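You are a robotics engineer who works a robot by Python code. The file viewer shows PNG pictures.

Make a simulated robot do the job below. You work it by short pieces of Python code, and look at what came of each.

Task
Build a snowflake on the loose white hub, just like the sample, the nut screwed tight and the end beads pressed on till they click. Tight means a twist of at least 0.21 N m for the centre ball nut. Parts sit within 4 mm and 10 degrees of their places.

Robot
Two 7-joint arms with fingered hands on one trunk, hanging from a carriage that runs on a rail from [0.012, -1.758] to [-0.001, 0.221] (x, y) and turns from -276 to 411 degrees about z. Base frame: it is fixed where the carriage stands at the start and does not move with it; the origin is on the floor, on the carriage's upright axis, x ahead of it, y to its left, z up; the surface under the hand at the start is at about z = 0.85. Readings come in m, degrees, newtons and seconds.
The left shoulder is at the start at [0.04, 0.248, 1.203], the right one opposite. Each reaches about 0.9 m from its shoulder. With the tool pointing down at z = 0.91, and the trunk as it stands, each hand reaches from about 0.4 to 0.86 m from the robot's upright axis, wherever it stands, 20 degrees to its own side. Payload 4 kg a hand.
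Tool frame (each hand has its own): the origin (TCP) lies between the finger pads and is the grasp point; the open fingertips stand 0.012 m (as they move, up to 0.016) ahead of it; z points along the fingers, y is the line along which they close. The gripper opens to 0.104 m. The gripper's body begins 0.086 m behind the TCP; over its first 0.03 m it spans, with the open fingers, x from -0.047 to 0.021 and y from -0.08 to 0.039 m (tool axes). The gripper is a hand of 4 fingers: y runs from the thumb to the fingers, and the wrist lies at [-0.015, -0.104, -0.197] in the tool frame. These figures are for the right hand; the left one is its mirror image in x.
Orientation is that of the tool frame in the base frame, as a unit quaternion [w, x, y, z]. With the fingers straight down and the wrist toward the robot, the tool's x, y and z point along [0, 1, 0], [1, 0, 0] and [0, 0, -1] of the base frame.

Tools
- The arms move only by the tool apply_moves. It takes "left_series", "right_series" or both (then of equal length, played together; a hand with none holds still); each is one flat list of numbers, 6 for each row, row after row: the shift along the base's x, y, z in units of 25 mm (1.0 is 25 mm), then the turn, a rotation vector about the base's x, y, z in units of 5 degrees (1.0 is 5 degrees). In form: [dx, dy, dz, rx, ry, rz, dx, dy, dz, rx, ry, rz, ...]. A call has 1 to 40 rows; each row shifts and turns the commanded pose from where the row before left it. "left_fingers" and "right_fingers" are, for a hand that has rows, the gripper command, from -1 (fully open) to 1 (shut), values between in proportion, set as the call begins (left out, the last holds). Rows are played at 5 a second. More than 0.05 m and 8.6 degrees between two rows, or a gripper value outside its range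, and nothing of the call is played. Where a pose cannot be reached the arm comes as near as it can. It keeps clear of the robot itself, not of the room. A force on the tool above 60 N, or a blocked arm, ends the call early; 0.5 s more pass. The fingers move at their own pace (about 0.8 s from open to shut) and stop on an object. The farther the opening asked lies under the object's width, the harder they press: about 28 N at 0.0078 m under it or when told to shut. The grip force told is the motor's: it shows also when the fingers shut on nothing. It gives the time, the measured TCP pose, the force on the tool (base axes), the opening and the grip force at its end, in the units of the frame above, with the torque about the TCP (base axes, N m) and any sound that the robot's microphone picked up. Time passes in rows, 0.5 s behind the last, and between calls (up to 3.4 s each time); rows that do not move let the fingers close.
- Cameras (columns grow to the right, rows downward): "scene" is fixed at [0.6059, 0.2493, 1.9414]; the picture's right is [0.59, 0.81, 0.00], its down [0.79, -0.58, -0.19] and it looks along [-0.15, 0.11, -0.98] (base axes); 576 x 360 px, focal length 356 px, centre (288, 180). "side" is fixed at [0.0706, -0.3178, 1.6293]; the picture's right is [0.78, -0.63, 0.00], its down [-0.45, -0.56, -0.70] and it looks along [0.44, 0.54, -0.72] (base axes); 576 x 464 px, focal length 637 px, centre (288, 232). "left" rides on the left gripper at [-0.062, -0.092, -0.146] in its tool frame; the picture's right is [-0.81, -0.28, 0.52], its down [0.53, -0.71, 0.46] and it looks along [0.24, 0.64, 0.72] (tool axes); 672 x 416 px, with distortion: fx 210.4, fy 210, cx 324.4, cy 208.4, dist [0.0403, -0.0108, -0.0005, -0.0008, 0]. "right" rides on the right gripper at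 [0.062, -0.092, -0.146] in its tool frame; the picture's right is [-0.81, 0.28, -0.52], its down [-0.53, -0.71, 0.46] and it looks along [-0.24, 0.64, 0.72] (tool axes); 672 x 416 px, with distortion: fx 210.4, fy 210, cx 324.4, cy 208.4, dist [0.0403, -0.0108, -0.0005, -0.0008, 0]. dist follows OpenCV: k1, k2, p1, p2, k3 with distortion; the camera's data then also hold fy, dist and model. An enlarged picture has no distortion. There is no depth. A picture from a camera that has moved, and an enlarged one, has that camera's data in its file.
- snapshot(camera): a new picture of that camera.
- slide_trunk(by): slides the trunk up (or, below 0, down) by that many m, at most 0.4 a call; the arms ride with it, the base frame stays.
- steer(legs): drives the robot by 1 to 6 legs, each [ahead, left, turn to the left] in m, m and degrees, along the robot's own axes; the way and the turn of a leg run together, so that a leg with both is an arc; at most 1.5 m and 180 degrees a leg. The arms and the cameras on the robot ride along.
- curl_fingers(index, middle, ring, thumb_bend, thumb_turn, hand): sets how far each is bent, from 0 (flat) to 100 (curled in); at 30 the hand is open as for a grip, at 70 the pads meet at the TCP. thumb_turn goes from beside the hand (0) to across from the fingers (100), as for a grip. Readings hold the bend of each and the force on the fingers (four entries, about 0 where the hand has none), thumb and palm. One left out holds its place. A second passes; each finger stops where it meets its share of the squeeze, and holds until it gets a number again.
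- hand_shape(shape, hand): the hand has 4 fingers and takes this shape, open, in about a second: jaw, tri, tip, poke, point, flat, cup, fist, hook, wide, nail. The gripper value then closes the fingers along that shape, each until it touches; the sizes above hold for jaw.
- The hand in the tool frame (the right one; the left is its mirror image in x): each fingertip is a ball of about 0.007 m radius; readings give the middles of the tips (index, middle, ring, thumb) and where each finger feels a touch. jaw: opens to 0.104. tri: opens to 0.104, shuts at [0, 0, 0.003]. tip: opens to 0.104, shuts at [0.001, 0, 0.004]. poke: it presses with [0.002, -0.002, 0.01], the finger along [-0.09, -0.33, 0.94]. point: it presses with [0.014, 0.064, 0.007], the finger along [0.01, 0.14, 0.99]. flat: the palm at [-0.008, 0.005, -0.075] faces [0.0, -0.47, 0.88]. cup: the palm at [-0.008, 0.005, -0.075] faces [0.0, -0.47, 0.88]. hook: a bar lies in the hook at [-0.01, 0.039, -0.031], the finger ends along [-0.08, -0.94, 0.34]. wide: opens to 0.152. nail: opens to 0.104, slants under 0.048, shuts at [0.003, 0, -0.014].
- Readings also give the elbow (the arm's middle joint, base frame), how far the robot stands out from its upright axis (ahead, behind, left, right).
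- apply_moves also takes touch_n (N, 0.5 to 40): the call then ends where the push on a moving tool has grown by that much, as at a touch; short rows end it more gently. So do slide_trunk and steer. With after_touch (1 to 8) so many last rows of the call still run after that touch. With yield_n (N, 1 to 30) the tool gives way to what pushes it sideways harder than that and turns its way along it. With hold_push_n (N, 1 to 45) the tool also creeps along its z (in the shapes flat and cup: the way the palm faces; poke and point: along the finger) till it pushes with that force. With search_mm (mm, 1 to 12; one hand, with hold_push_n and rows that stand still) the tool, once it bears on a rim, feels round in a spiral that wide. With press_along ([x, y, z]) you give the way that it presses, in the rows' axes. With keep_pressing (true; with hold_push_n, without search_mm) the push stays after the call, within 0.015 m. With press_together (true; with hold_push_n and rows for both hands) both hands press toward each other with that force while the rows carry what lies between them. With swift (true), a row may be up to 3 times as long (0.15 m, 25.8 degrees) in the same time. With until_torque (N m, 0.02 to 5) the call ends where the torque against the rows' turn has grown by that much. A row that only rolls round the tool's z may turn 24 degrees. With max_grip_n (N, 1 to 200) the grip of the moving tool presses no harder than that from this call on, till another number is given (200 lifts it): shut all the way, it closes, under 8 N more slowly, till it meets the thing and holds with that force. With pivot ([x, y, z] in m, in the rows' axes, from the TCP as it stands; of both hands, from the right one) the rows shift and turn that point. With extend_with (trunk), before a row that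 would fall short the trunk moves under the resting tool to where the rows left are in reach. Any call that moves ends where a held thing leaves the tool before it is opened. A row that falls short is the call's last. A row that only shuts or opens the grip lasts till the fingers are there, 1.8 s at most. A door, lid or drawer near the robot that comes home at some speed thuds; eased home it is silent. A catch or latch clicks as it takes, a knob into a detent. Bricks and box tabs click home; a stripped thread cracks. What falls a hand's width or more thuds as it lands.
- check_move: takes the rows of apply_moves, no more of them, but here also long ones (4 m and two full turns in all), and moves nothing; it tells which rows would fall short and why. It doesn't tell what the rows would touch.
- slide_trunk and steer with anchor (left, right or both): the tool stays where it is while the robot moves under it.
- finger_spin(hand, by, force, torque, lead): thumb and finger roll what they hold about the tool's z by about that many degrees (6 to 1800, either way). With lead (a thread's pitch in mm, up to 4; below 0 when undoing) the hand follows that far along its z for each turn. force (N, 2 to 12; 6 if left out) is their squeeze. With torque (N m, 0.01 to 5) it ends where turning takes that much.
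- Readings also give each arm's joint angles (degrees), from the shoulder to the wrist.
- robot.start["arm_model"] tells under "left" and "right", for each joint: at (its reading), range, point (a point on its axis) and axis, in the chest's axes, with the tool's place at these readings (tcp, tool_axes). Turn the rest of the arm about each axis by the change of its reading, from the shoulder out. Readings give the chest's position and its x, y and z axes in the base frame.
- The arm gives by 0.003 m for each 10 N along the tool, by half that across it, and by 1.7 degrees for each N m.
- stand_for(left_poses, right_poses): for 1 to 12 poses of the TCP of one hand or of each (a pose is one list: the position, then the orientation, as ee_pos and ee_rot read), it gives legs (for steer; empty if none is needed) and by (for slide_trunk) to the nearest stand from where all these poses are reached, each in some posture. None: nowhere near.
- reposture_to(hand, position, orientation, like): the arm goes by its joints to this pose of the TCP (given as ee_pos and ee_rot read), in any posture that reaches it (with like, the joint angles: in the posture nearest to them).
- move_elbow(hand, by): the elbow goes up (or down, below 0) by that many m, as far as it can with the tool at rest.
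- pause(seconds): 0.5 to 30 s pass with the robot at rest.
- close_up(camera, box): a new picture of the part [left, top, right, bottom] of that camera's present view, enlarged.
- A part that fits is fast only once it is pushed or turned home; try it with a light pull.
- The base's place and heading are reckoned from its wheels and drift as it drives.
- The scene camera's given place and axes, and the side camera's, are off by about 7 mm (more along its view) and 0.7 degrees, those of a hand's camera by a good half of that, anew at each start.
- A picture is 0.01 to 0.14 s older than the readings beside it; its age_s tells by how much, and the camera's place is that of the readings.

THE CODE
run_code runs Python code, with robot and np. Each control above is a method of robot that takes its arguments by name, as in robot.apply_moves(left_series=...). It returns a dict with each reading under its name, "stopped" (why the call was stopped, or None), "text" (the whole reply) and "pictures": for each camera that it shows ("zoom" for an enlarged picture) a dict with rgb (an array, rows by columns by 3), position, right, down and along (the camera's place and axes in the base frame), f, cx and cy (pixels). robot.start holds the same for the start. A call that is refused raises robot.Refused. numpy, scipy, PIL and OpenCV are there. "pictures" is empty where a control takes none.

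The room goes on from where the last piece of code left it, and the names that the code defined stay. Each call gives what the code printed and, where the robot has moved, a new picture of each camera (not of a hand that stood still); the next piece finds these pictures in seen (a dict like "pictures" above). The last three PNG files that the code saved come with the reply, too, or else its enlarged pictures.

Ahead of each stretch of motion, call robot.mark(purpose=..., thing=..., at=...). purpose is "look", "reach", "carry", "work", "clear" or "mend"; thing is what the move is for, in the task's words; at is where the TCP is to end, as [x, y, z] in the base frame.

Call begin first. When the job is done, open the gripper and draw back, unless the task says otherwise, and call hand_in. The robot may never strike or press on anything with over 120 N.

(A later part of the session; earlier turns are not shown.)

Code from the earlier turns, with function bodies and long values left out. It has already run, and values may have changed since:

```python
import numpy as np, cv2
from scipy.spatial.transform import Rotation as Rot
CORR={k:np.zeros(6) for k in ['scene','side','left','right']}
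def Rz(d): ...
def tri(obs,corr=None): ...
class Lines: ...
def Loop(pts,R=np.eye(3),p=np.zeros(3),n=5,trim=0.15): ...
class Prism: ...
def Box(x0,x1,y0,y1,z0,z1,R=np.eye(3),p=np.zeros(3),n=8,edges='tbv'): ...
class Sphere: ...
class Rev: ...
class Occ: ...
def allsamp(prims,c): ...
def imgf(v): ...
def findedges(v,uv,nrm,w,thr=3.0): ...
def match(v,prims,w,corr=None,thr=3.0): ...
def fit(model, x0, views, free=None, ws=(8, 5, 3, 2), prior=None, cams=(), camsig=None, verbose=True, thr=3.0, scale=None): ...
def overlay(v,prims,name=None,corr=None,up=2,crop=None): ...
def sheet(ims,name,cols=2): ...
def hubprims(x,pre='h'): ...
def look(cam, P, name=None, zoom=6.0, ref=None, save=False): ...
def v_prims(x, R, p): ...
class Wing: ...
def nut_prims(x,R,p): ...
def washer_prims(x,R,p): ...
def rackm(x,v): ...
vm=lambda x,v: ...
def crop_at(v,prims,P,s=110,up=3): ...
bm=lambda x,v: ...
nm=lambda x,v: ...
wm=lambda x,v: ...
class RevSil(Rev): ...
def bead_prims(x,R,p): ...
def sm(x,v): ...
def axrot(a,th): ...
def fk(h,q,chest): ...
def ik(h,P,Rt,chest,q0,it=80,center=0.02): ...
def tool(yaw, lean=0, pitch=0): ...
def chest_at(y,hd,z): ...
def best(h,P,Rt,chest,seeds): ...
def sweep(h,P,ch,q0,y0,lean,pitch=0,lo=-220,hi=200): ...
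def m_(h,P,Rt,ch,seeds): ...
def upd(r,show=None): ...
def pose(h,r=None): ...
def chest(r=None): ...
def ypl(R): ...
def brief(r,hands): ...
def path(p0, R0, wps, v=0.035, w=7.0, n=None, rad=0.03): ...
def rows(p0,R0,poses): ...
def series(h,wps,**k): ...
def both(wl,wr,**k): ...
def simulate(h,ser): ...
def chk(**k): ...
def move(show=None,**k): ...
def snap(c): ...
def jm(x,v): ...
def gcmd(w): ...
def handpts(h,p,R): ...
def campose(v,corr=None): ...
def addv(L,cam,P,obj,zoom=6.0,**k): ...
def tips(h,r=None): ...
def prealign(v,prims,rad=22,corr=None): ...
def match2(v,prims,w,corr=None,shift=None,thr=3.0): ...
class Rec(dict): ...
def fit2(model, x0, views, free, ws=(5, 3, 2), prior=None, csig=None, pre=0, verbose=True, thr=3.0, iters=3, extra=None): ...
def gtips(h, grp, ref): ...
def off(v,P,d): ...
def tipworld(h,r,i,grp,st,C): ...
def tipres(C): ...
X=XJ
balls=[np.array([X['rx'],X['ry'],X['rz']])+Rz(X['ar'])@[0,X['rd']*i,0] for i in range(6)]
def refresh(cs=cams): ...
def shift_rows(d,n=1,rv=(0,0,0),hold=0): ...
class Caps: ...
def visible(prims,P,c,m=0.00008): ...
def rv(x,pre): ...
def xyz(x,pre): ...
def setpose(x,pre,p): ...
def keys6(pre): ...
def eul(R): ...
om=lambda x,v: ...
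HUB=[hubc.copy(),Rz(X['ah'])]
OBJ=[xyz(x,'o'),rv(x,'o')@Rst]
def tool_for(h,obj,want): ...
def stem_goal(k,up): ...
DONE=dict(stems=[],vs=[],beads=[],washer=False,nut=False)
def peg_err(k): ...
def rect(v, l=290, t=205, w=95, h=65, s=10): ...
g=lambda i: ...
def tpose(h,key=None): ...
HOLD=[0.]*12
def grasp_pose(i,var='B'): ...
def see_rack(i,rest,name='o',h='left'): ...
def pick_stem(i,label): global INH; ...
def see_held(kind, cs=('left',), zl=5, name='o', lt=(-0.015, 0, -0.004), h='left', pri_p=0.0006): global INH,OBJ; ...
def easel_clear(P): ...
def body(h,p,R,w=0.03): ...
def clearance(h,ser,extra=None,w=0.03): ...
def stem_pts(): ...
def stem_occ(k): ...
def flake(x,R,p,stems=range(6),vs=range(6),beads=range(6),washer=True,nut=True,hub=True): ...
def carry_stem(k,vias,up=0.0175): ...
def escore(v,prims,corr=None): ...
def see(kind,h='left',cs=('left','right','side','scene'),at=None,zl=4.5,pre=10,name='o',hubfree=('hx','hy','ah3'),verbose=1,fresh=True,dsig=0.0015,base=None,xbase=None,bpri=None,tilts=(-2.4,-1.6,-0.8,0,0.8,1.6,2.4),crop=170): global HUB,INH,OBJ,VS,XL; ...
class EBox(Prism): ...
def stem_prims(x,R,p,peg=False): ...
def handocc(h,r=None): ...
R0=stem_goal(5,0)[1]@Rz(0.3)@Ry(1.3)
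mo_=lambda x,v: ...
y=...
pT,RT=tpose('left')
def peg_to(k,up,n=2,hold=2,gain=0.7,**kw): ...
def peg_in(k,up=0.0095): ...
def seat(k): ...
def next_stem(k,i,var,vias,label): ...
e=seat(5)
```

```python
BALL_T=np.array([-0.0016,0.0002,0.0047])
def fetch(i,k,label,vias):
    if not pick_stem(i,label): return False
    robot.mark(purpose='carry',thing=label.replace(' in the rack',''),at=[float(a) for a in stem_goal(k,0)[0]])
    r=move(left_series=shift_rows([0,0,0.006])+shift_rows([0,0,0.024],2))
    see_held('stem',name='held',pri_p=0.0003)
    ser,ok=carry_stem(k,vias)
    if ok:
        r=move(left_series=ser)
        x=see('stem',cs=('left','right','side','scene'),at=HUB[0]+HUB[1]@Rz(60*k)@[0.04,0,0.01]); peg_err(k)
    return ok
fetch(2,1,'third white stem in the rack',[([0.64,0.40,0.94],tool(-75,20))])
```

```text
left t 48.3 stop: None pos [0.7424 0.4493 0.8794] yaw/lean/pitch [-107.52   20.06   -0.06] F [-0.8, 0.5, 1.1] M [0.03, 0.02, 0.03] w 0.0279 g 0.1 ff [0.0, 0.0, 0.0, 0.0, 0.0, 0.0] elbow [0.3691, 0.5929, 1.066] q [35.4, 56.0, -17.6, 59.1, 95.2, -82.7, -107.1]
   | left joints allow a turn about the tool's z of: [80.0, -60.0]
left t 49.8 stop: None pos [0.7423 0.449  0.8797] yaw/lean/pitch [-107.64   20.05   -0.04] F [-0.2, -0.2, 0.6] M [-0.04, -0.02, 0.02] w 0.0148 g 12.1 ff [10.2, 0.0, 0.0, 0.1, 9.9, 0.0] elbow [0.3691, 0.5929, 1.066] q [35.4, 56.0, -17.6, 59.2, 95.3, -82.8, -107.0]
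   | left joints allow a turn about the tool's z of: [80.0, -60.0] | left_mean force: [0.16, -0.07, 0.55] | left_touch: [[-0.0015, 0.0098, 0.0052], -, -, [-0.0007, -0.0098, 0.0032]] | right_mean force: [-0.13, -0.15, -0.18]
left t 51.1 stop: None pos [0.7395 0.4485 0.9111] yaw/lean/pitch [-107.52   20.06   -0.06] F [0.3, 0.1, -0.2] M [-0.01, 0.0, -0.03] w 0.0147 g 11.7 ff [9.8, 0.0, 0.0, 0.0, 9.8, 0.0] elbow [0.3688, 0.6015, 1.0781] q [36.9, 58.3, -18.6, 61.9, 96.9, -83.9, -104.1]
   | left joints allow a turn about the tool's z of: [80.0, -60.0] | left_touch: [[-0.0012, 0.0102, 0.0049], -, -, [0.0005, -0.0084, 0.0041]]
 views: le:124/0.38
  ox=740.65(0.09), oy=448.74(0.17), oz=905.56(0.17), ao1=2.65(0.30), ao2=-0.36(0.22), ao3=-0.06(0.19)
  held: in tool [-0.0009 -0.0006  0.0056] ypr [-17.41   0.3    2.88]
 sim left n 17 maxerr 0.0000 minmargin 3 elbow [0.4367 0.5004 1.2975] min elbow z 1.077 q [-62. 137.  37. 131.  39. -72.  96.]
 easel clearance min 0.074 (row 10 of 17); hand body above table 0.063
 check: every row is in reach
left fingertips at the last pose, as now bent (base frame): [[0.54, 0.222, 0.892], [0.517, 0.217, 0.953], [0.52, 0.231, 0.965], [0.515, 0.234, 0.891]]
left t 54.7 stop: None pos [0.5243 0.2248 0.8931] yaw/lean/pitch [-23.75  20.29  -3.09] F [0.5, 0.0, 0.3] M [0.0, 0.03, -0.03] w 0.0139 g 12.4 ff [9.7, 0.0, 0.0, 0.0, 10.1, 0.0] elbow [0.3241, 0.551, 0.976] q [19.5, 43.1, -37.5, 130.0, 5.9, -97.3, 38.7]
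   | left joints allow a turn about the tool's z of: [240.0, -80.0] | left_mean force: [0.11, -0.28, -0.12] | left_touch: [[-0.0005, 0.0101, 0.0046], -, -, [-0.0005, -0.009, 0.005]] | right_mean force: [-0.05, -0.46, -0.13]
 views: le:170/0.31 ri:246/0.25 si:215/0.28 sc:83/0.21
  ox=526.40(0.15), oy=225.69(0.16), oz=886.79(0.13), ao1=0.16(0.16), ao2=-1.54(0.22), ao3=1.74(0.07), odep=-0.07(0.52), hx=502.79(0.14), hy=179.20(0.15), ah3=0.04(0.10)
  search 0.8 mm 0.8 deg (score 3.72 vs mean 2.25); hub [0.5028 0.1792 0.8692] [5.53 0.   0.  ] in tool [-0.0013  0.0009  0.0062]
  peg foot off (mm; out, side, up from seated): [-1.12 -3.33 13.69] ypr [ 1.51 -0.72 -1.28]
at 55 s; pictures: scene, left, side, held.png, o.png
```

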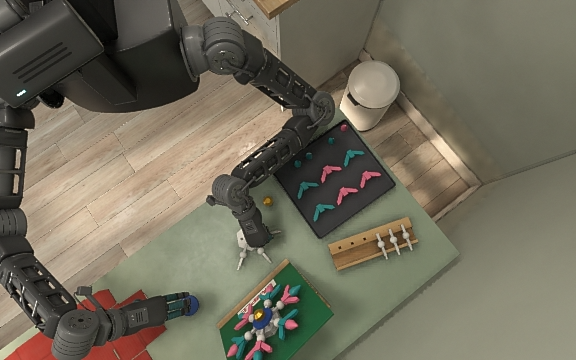

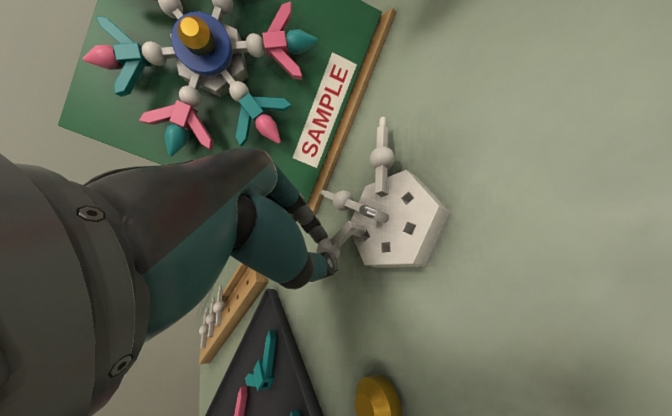

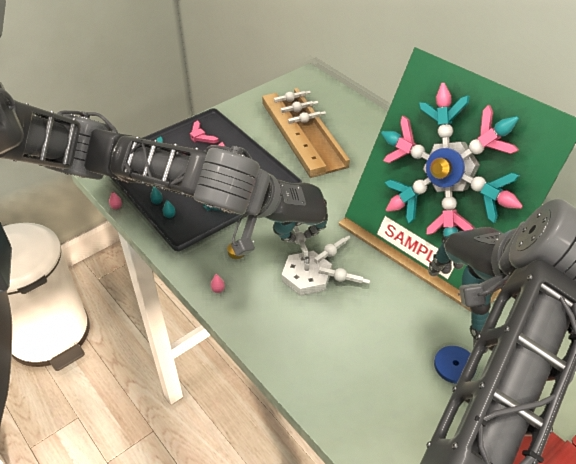

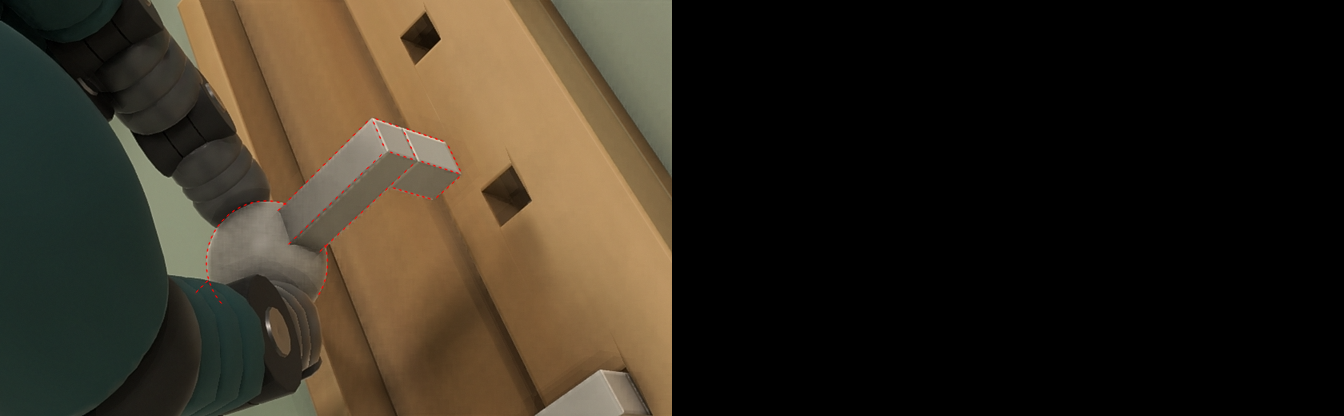

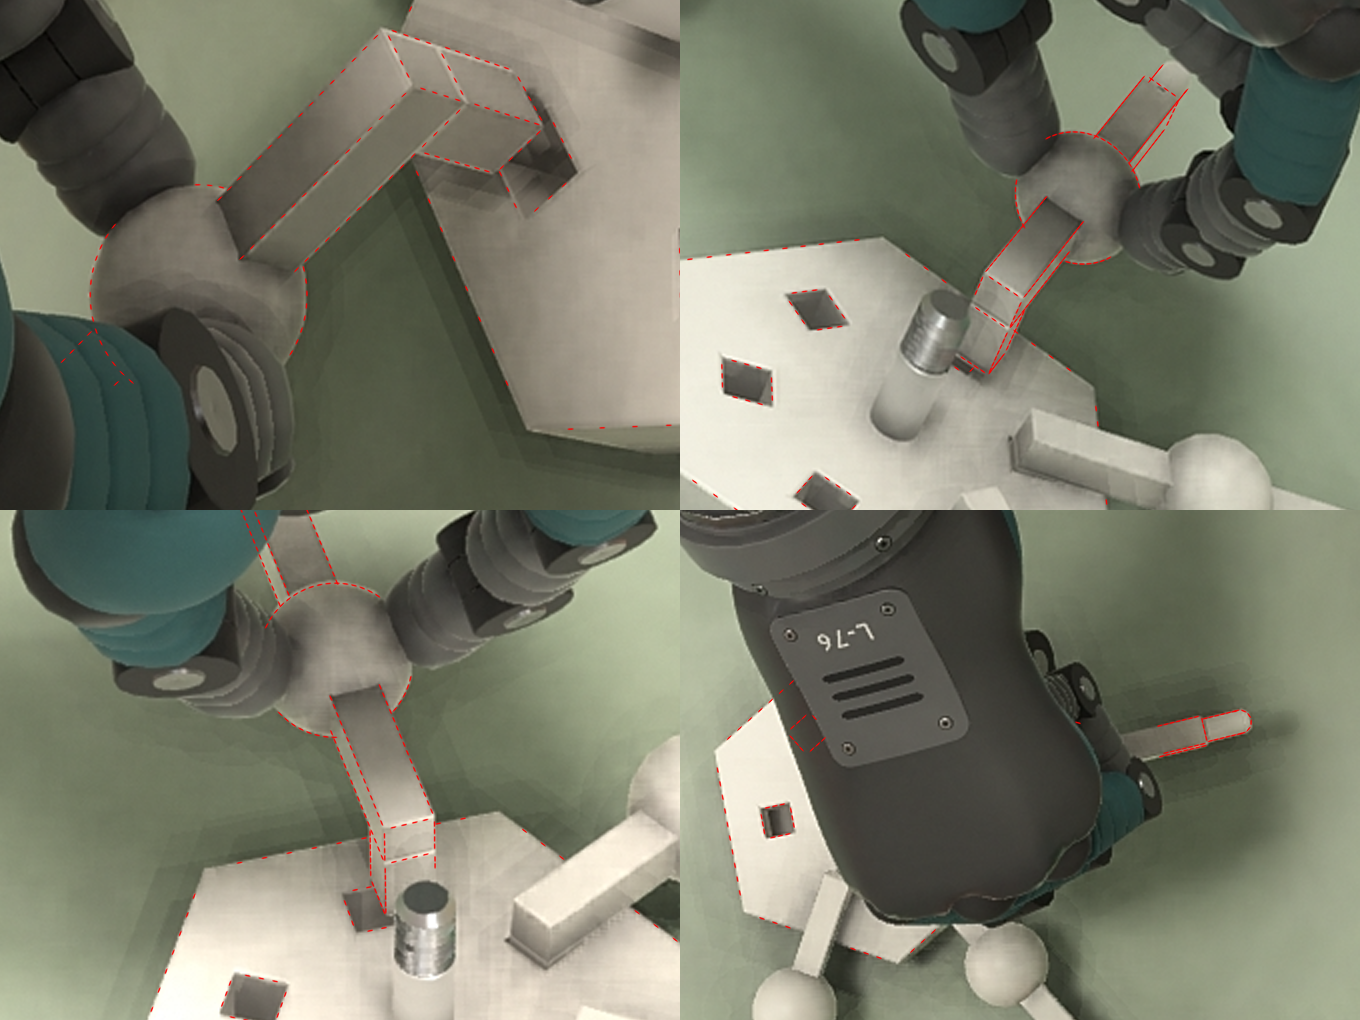

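```python
CUM={'left':np.zeros(3),'right':np.zeros(3)}; TRK=[]
def move(show=None,**k):
    r=robot.apply_moves(**k)
    for h in('left','right'):
        if h+'_series' in k:
            CUM[h]=CUM[h]+np.array(k[h+'_series']).reshape(-1,6)[:,:3].sum(0)*0.025
            TRK.append((h,r['t'],r['stopped'],np.array(r[h+'_ee_pos'])-CUM[h]))
    upd(r)
    for h in ([h for h in('left','right') if h+'_series' in k] if show is None else show):
        p,R=pose(h); print(h,r['t'],'stop:',r['stopped'],p,ypl(R),'F',r.get(h+'_mean force',r[h+'_force']),'w',r[h+'_width'],'ff',r[h+'_finger forces'],'elbow',r[h+'_elbow'])
    known=('t:','left_','right_','trunk travel','robot x','stands out','chest ','left joints allow','right joints allow')
    ex=[l for l in r['text'].split('\n') if l and not l.startswith(known)]
    if ex: print('   |',' | '.join(ex))
    return r
r=peg_to(1,0.0125)
x=see('stem',cs=('left','right','side','scene'),at=HUB[0]+HUB[1]@Rz(60)@[0.04,0,0.01],name=None,verbose=0); e=peg_err(1)
if np.hypot(e[0],e[1])<0.0012 and e[2]>0.0105:
    r=peg_in(1)
    x=see('stem',cs=('left','right','side','scene'),at=HUB[0]+HUB[1]@Rz(60)@[0.04,0,0.01]); e=peg_err(1)
```

```text
peg foot off (mm; out, side, up from seated): [-1.12 -3.33 13.69] ypr [ 1.51 -0.72 -1.28]
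left 55.7 stop: None [0.5249 0.2286 0.8932] [-24.84  19.72  -2.1 ] F [0.32, -0.16, -0.12] w 0.014 ff [9.8, 0.1, 0.1, 0.1, 10.1, 0.0] elbow [0.3224, 0.5589, 0.9791]
  search 0.2 mm 0.0 deg (score 3.58 vs mean 2.21); hub [0.5028 0.1792 0.8692] [5.47 0.   0.  ] in tool [-0.0026 -0.0007  0.0071]
  peg foot off (mm; out, side, up from seated): [ 1.03 -0.44 13.11] ypr [ 0.8   0.1  -0.35]
  peg foot off (mm; out, side, up from seated): [ 1.03 -0.44 13.11] ypr [ 0.8   0.1  -0.35]
left 57.1 stop: None [0.5238 0.2292 0.8899] [-24.94  19.73  -2.08] F [0.05, -0.09, 0.09] w 0.0145 ff [10.7, 0.1, 0.1, 0.1, 10.6, 0.0] elbow [0.3207, 0.5612, 0.9779]
 views: le:167/0.38 ri:244/0.31 si:226/0.28 sc:88/0.22
  ox=524.42(0.15), oy=229.12(0.16), oz=883.40(0.12), ao1=-0.80(0.15), ao2=0.80(0.23), ao3=-1.49(0.06), odep=0.70(0.51), hx=502.65(0.14), hy=179.26(0.15), ah3=0.20(0.10)
  search -1.0 mm 0.0 deg (score 3.55 vs mean 2.21); hub [0.5027 0.1793 0.8692] [5.68 0.   0.  ] in tool [-0.0029  0.0003  0.0056]
  peg foot off (mm; out, side, up from seated): [ 0.73  1.2  11.3 ] ypr [-0.86  1.17  0.15]
at 57 s; pictures: scene, left, side, o.png
```

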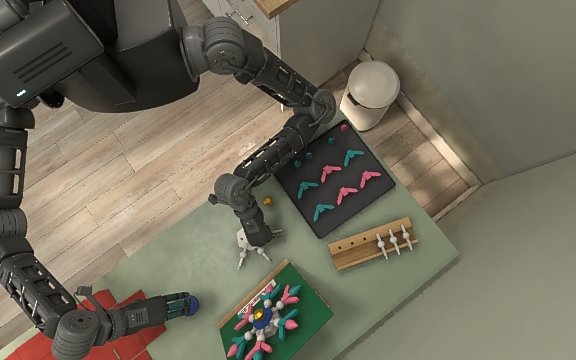

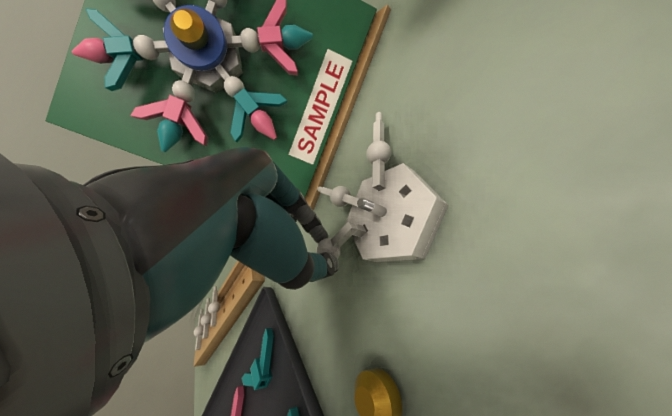

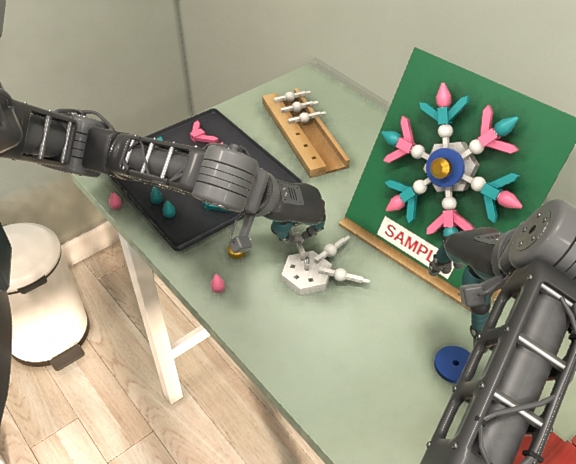

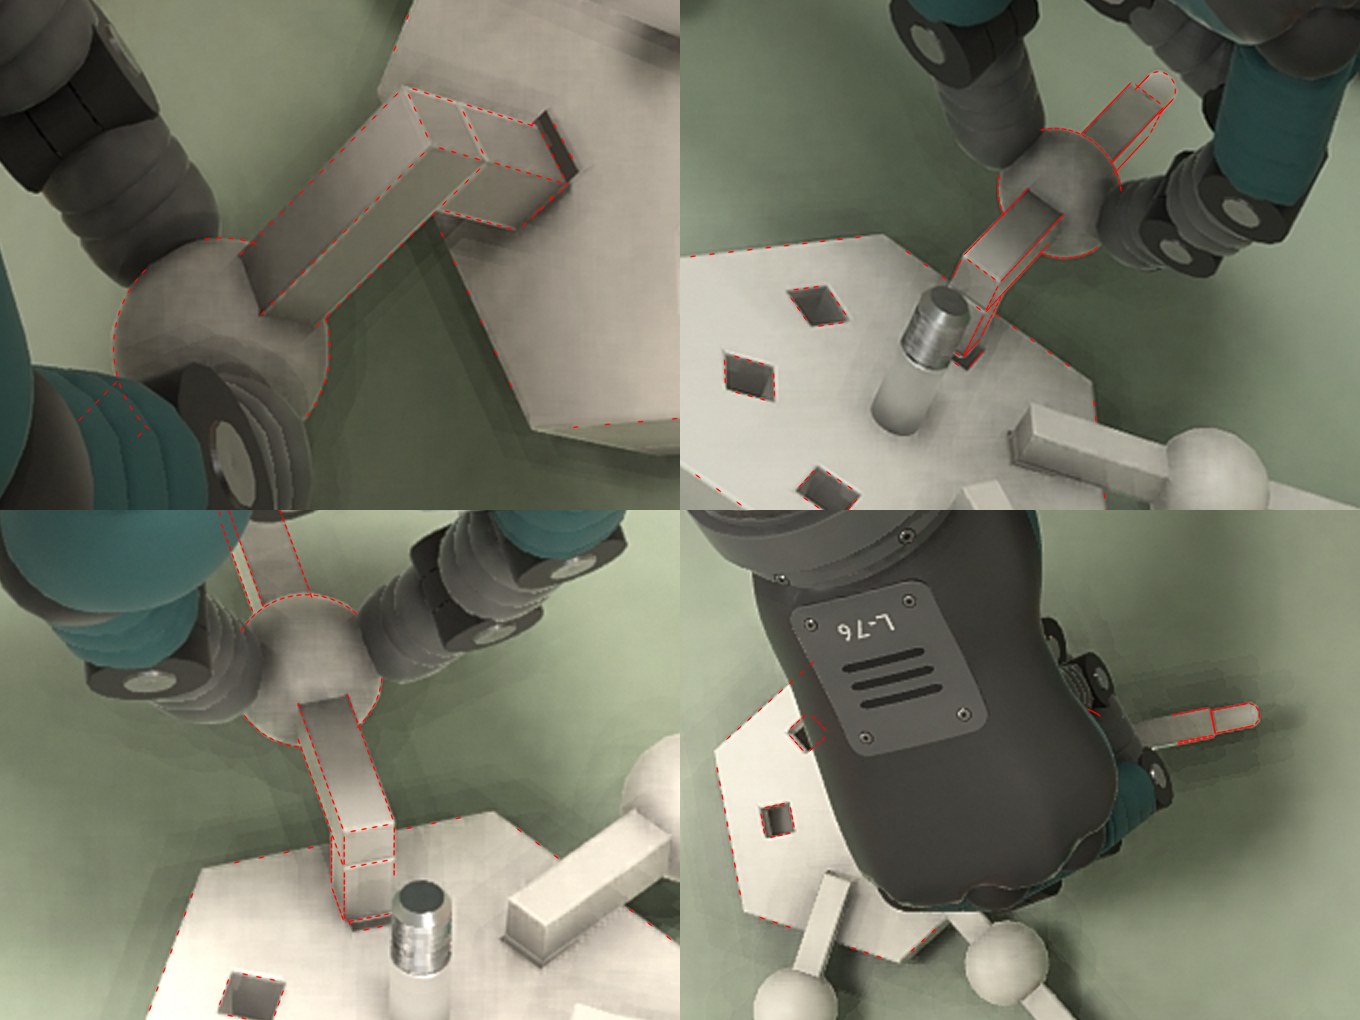

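```python
Rk=stem_goal(1,0)[1]
r=move(left_series=shift_rows(Rk@[-0.0008,-0.0012,0.0002],2,hold=2))
x=see('stem',cs=('left','right','side','scene'),at=HUB[0]+HUB[1]@Rz(60)@[0.04,0,0.01],verbose=0); e=peg_err(1)
print(TRK)
```

```text
left 58.0 stop: None [0.5245 0.2282 0.89  ] [-24.95  19.63  -2.02] F [-0.23, -0.31, -0.02] w 0.0145 ff [10.4, 0.1, 0.0, 0.0, 10.7, 0.0] elbow [0.3202, 0.5587, 0.9762]
  search 1.0 mm 0.0 deg (score 3.54 vs mean 2.20); hub [0.5027 0.1792 0.8692] [5.7 0.  0. ] in tool [-0.0018  0.0002  0.0074]
  peg foot off (mm; out, side, up from seated): [ 0.65  0.45 10.87] ypr [-1.08  0.69  0.48]
[('left', 55.7, None, array([0.5266, 0.2263, 0.8946])), ('left', 57.1, None, array([0.5263, 0.2277, 0.8949])), ('left', 58.0, None, array([0.5263, 0.2279, 0.8948]))]
at 58 s; pictures: scene, side, o.png
```

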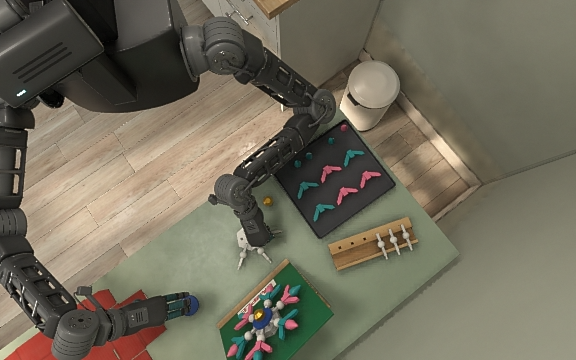

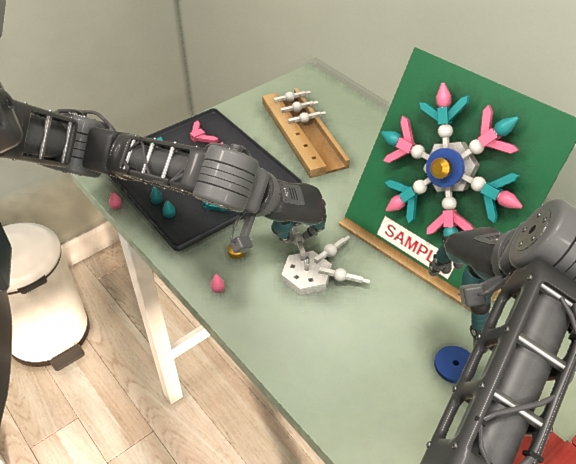

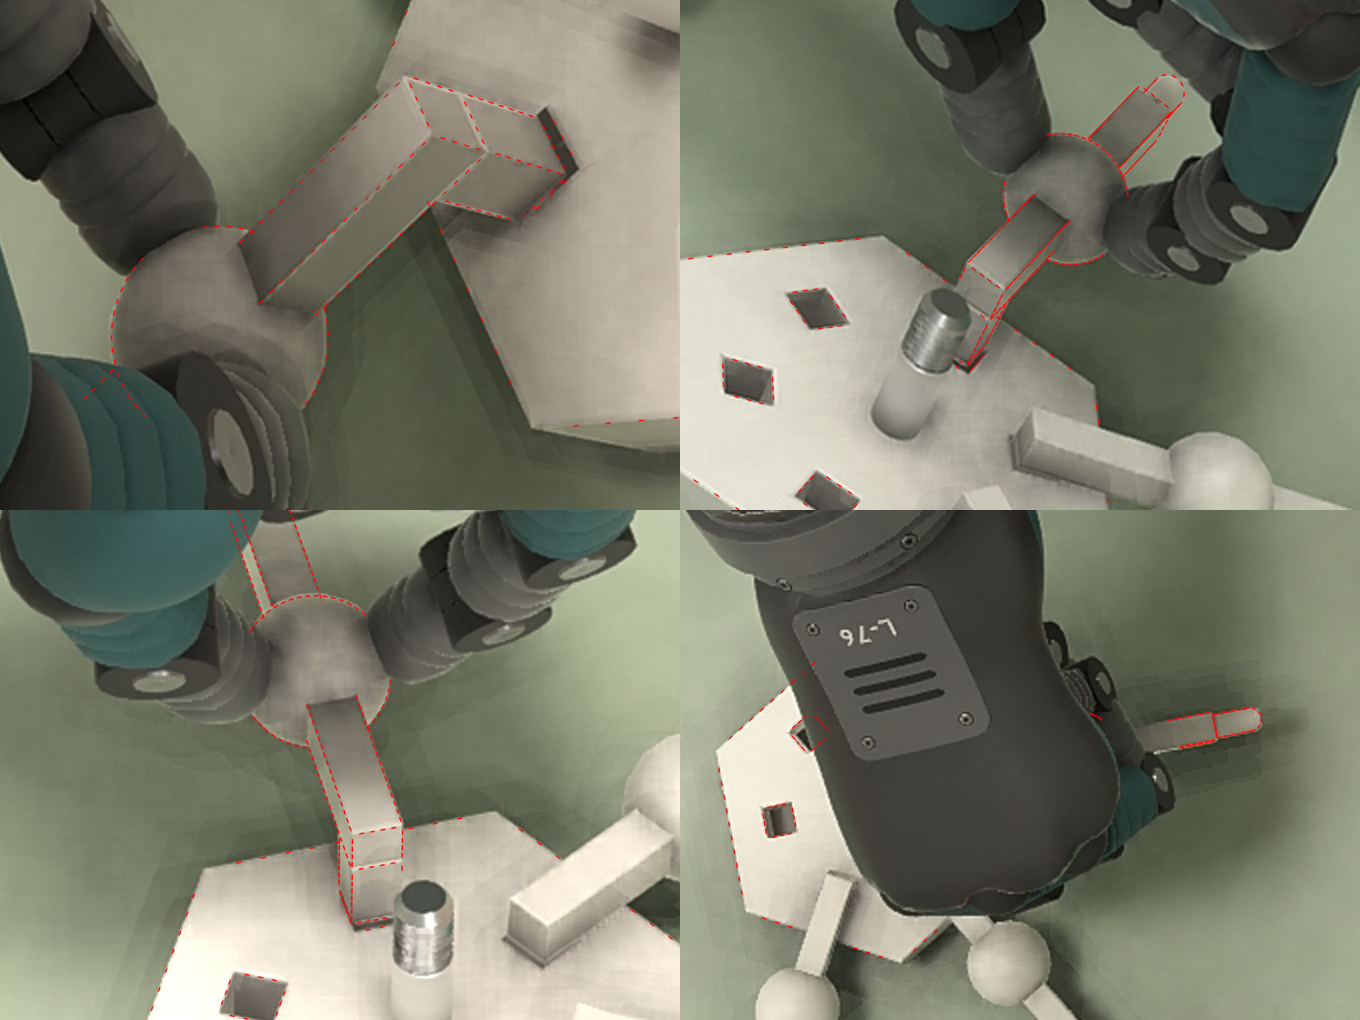

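```python
r=move(left_series=shift_rows(Rk@[-0.0008,-0.0004,0],1,hold=1)+shift_rows([0,0,-0.002],2,hold=2),touch_n=2.5)
x=see('stem',cs=('left','right','side','scene'),at=HUB[0]+HUB[1]@Rz(60)@[0.04,0,0.01],verbose=0,name=None); e=peg_err(1)
if e[2]<0.0098: e=seat(1)
```

```text
left 59.4 stop: None [0.5242 0.2282 0.8885] [-24.92  19.67  -2.18] F [0.08, -0.27, 0.24] w 0.0145 ff [10.6, 0.0, 0.0, 0.0, 10.6, 0.0] elbow [0.3184, 0.5583, 0.9753]
  search -1.0 mm 0.8 deg (score 3.61 vs mean 2.21); hub [0.5027 0.1793 0.8692] [5.72 0.   0.  ] in tool [-0.0029 -0.0007  0.0071]
  peg foot off (mm; out, side, up from seated): [-0.27  0.57  8.86] ypr [-0.86  0.84  0.64]
  peg foot off (mm; out, side, up from seated): [-0.27  0.57  8.86] ypr [-0.86  0.84  0.64]
left 60.8 stop: None [0.5258 0.2274 0.8798] [-24.95  19.63  -2.02] F [0.4, -0.4, 0.0] w 0.0145 ff [10.5, 0.0, 0.0, 0.1, 10.7, 0.1] elbow [0.3176, 0.5582, 0.9783]
  search 0.6 mm 0.0 deg (score 3.43 vs mean 2.20); hub [0.5024 0.1791 0.8692] [5.62 0.   0.  ] in tool [-0.0024 -0.0003  0.0074]
  peg foot off (mm; out, side, up from seated): [-0.2  -0.21  0.08] ypr [-1.36  0.89 -0.05]
at 61 s; pictures: scene, left, side, seat.png
```

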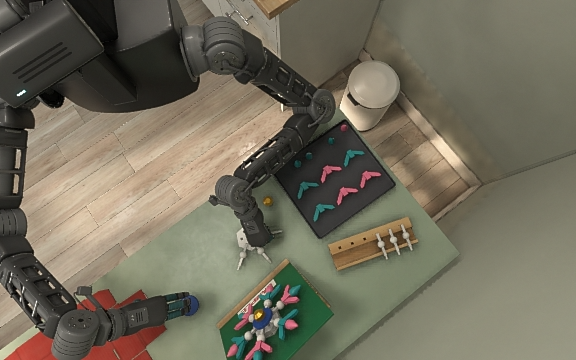

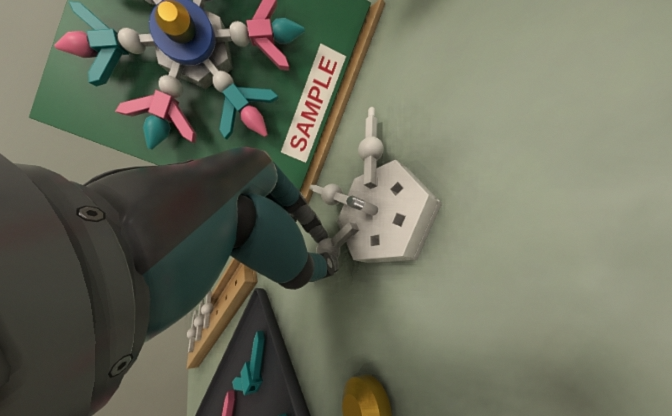

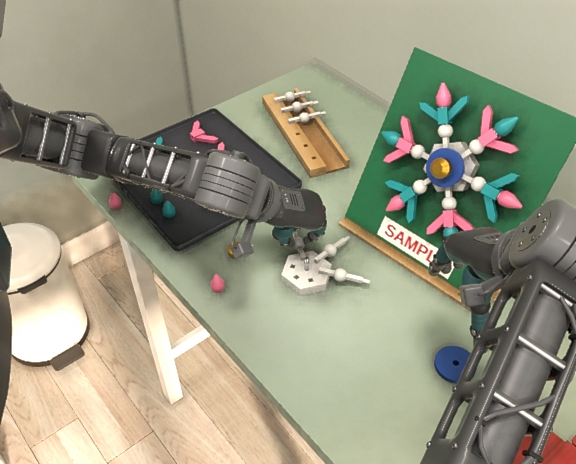

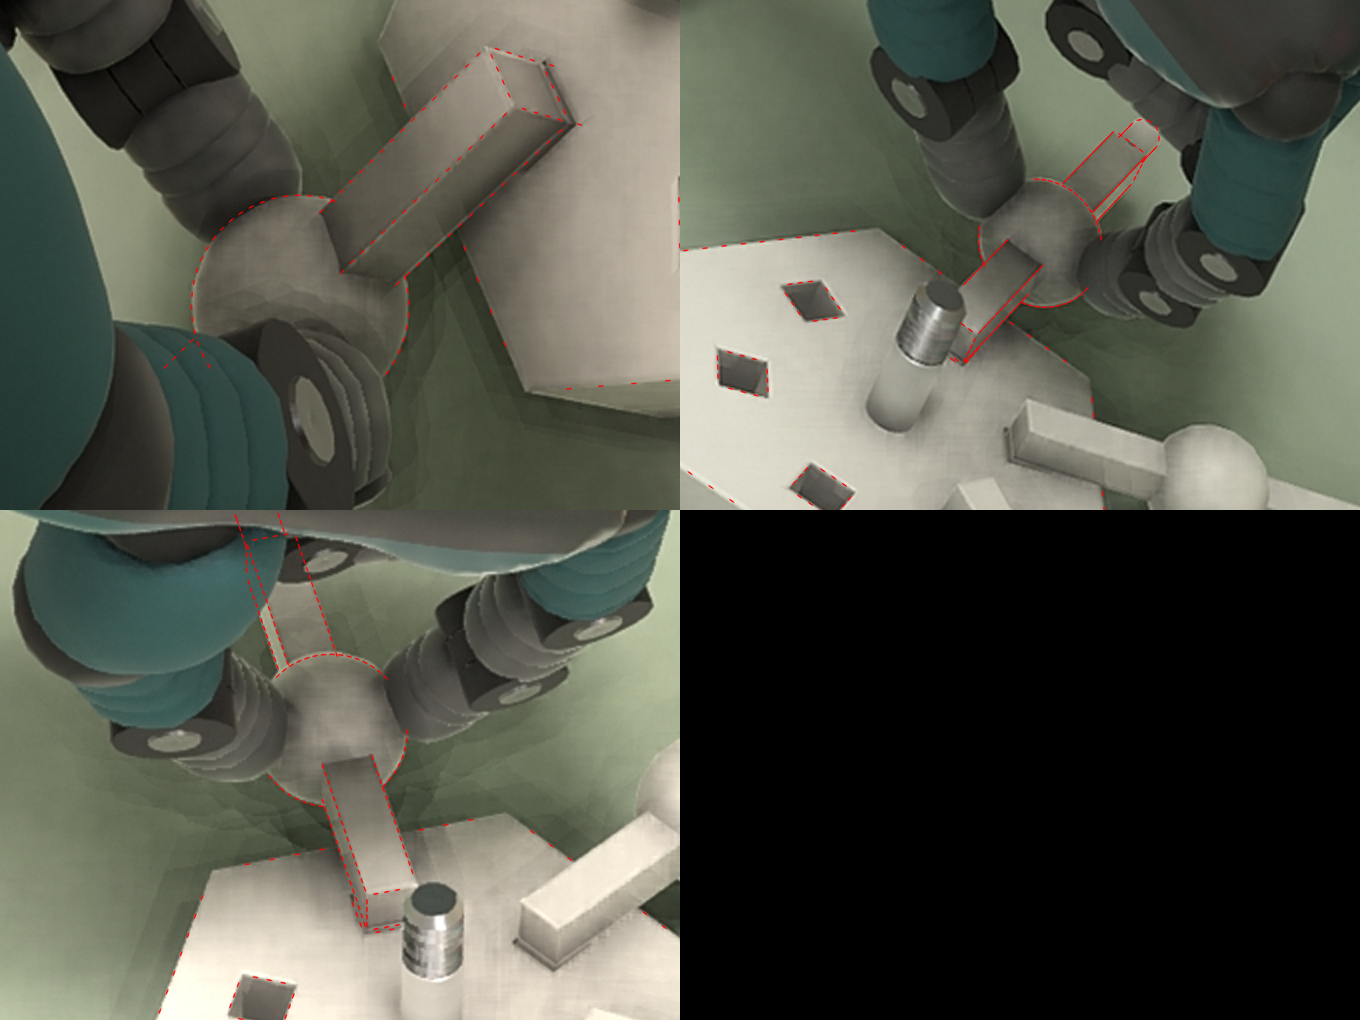

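```python
def arc_rows(h,c,ang,step=7.0,dz=0.0,shift=(0,0,0)):
    p0,R0=pose(h); n=int(np.ceil(abs(ang)/step+1.5)); sp=np.minimum(np.minimum((np.arange(n)+1)/2.5,(n-np.arange(n))/2.5),1); s=np.cumsum(sp)/sp.sum()
    return rows(p0,R0,[(c+Rz(ang*t)@(p0-c)+np.array([0,0,dz*min(1,4*t)])+np.array(shift)*t,Rz(ang*t)@R0) for t in s])
ser=arc_rows('left',HUB[0],-120,dz=0.0008)+HOLD
clearance('left',ser); c=chk(left_series=ser)
if 'short' not in c['text']:
    robot.mark(purpose='work',thing='white hub (turn its empty holes toward the hand)',at=[float(a) for a in HUB[0]+Rz(-54.4)@[0.053,0,0.01]])
    r=move(left_series=ser)
    HUB[1]=Rz(-118)@HUB[1]
    x=see('stem',cs=('left','right','side','scene'),at=HUB[0]+HUB[1]@Rz(60)@[0.03,0,0.005],pre=18); e=peg_err(1)
```

```text
easel clearance min 0.045 (row 18 of 21); hand body above table 0.046
 check: every row is in reach
left fingertips at the last pose, as now bent (base frame): [[0.521, 0.126, 0.877], [0.529, 0.146, 0.938], [0.538, 0.137, 0.951], [0.544, 0.141, 0.877]]
left 65.1 stop: None [0.531  0.1337 0.881 ] [-144.94   19.93   -2.13] F [0.16, 0.13, 1.15] w 0.0146 ff [10.2, 0.1, 0.1, 0.0, 10.5, 0.0] elbow [0.3911, 0.5297, 1.0339]
 views: le:106/0.5 ri:93/0.25 si:123/0.2 sc:69/0.13
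  ox=528.46(0.17), oy=133.93(0.18), oz=874.71(0.11), ao1=0.40(0.31), ao2=-2.63(0.42), ao3=2.39(0.14), odep=2.04(0.66), hx=498.22(0.15), hy=175.28(0.15), ah3=3.07(0.12)
  search -0.8 mm 0.8 deg (score 2.85 vs mean 1.85); hub [0.4982 0.1753 0.8692] [-109.31    0.      0.  ] in tool [-0.0043 -0.0008  0.0064]
  peg foot off (mm; out, side, up from seated): [-2.05 -1.43  1.63] ypr [-4.04 -0.71  1.91]
at 65 s; pictures: scene, left, side, o.png
```

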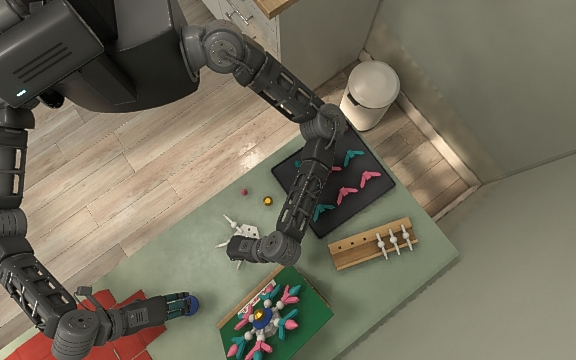

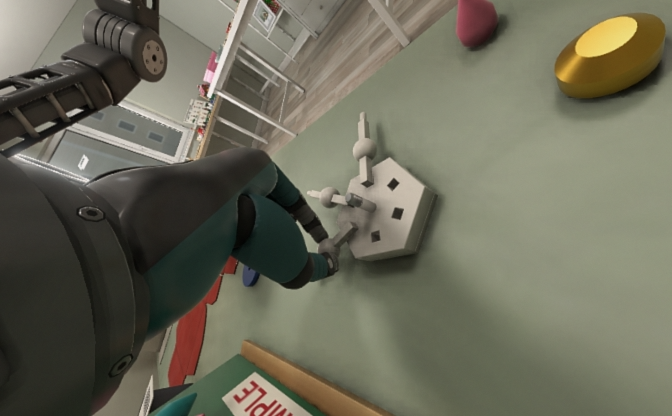

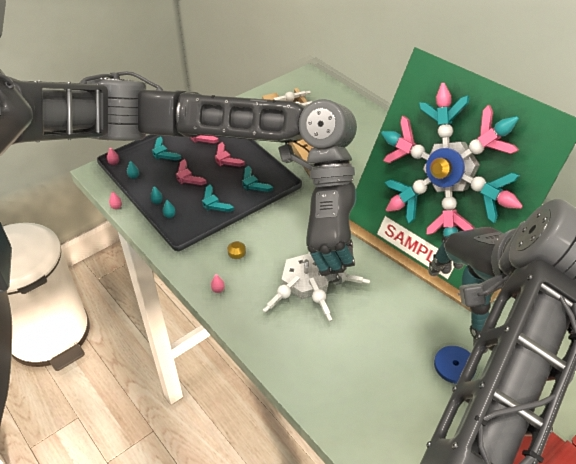

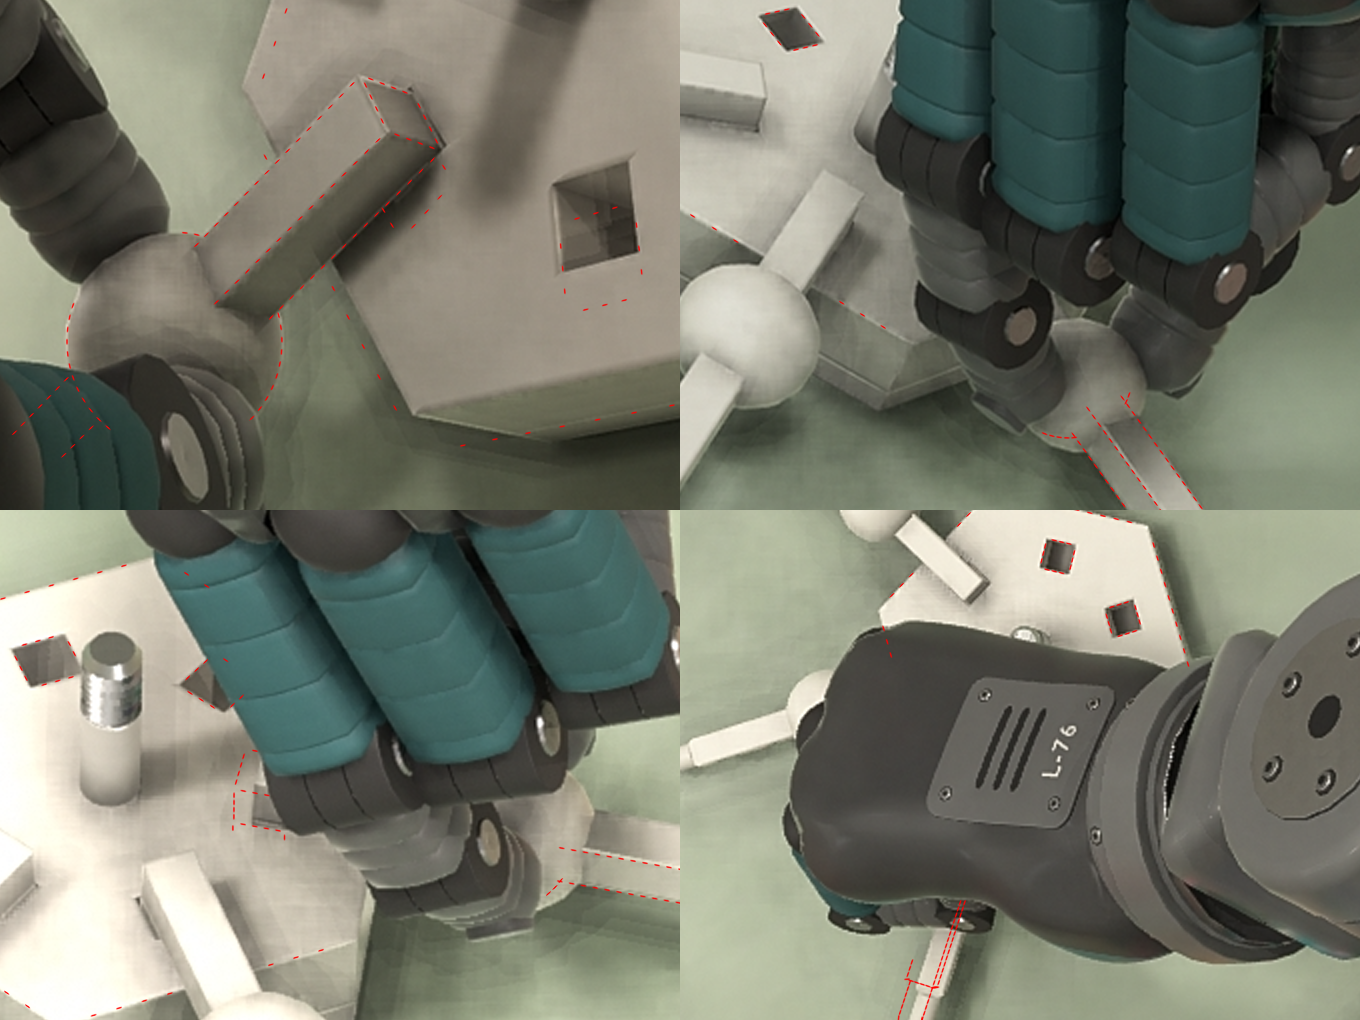

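```python
def see_hub(cs=('right','side','scene'),name='hub',pre=15):
    global HUB
    refresh(cs); vs_=[look(c,HUB[0]) for c in cs]; occ=handocc('left')+handocc('right')
    for v in vs_: v['grp']='t'+v['cam']; CORR.pop(v['grp'],None)
    x=dict(X); setpose(x,'h',HUB[0]); H0=HUB[1]
    m=lambda x,v: flake(x,rv(x,'h')@H0,xyz(x,'h'),**DONE)+occ
    cs_={v['grp']:(np.array([.0008]*3+[.003]*3) if v['cam'] in('left','right') else np.array([.00015]*3+[.0001]*3)) for v in vs_}
    x,c_=fit2(m,x,vs_,['hx','hy','ah3'],ws=(6,4,3,2),pre=pre,csig=cs_); CORR.update(c_)
    HUB=[xyz(x,'h'),rv(x,'h')@H0]; print('  hub',HUB[0],eul(HUB[1]))
    if name: sheet([crop_at(v,m(x,v),HUB[0],s=220,up=1) for v in vs_],name,3)
BALL_T=np.array([-0.0016,0.0002,0.0040])
def grasp_pose(i,var='B'):
    R=tool(X['ar']-90,20 if i<5 else 26)
    return balls[i]-R@np.array([-0.0007,0.0008,0.0044]),R
if next_stem(1,3,'B',[([0.545,0.27,0.94],tool(-130,20)),([0.64,0.41,0.94],tool(-112,20))],'fourth white stem in the rack'): see_hub()
```

```text
sim left n 21 maxerr 0.0000 minmargin 30 elbow [0.3814 0.5998 1.0983] min elbow z 1.036 q [  45.   60.  -30.   51.  103.  -83. -112.]
 easel clearance min 0.052 (row 0 of 21); hand body above table 0.059
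 check: every row is in reach
left fingertips at the last pose, as now bent (base frame): [[0.752, 0.474, 0.894], [0.744, 0.493, 0.956], [0.758, 0.49, 0.969], [0.759, 0.5, 0.895]]
left 70.8 stop: None [0.7545 0.4854 0.8983] [-107.42   19.78    0.12] F [-0.07, 0.17, 0.17] w 0.0275 ff [0.1, 0.0, 0.0, 0.1, 0.1, 0.0] elbow [0.3826, 0.5976, 1.097]
 views: le:293/0.4
  
   tleft [ 0.2   0.04 -1.13 -4.02  5.45 -1.23] [0.31 0.22 0.29 1.73 1.73 0.97]
  true tool [0.7539 0.4849 0.8972] [-107.37   19.55   -0.21] ball in tool [-0.0073 -0.001   0.0216]
 views: ri:74/0.1 si:85/0.14 sc:85/0.06
  hx=498.55(0.14), hy=175.34(0.15), ah3=-0.43(0.12)
  hub [0.4986 0.1753 0.8692] [-109.74    0.      0.  ]
at 71 s; pictures: scene, left, side, o.png, hub.png
```

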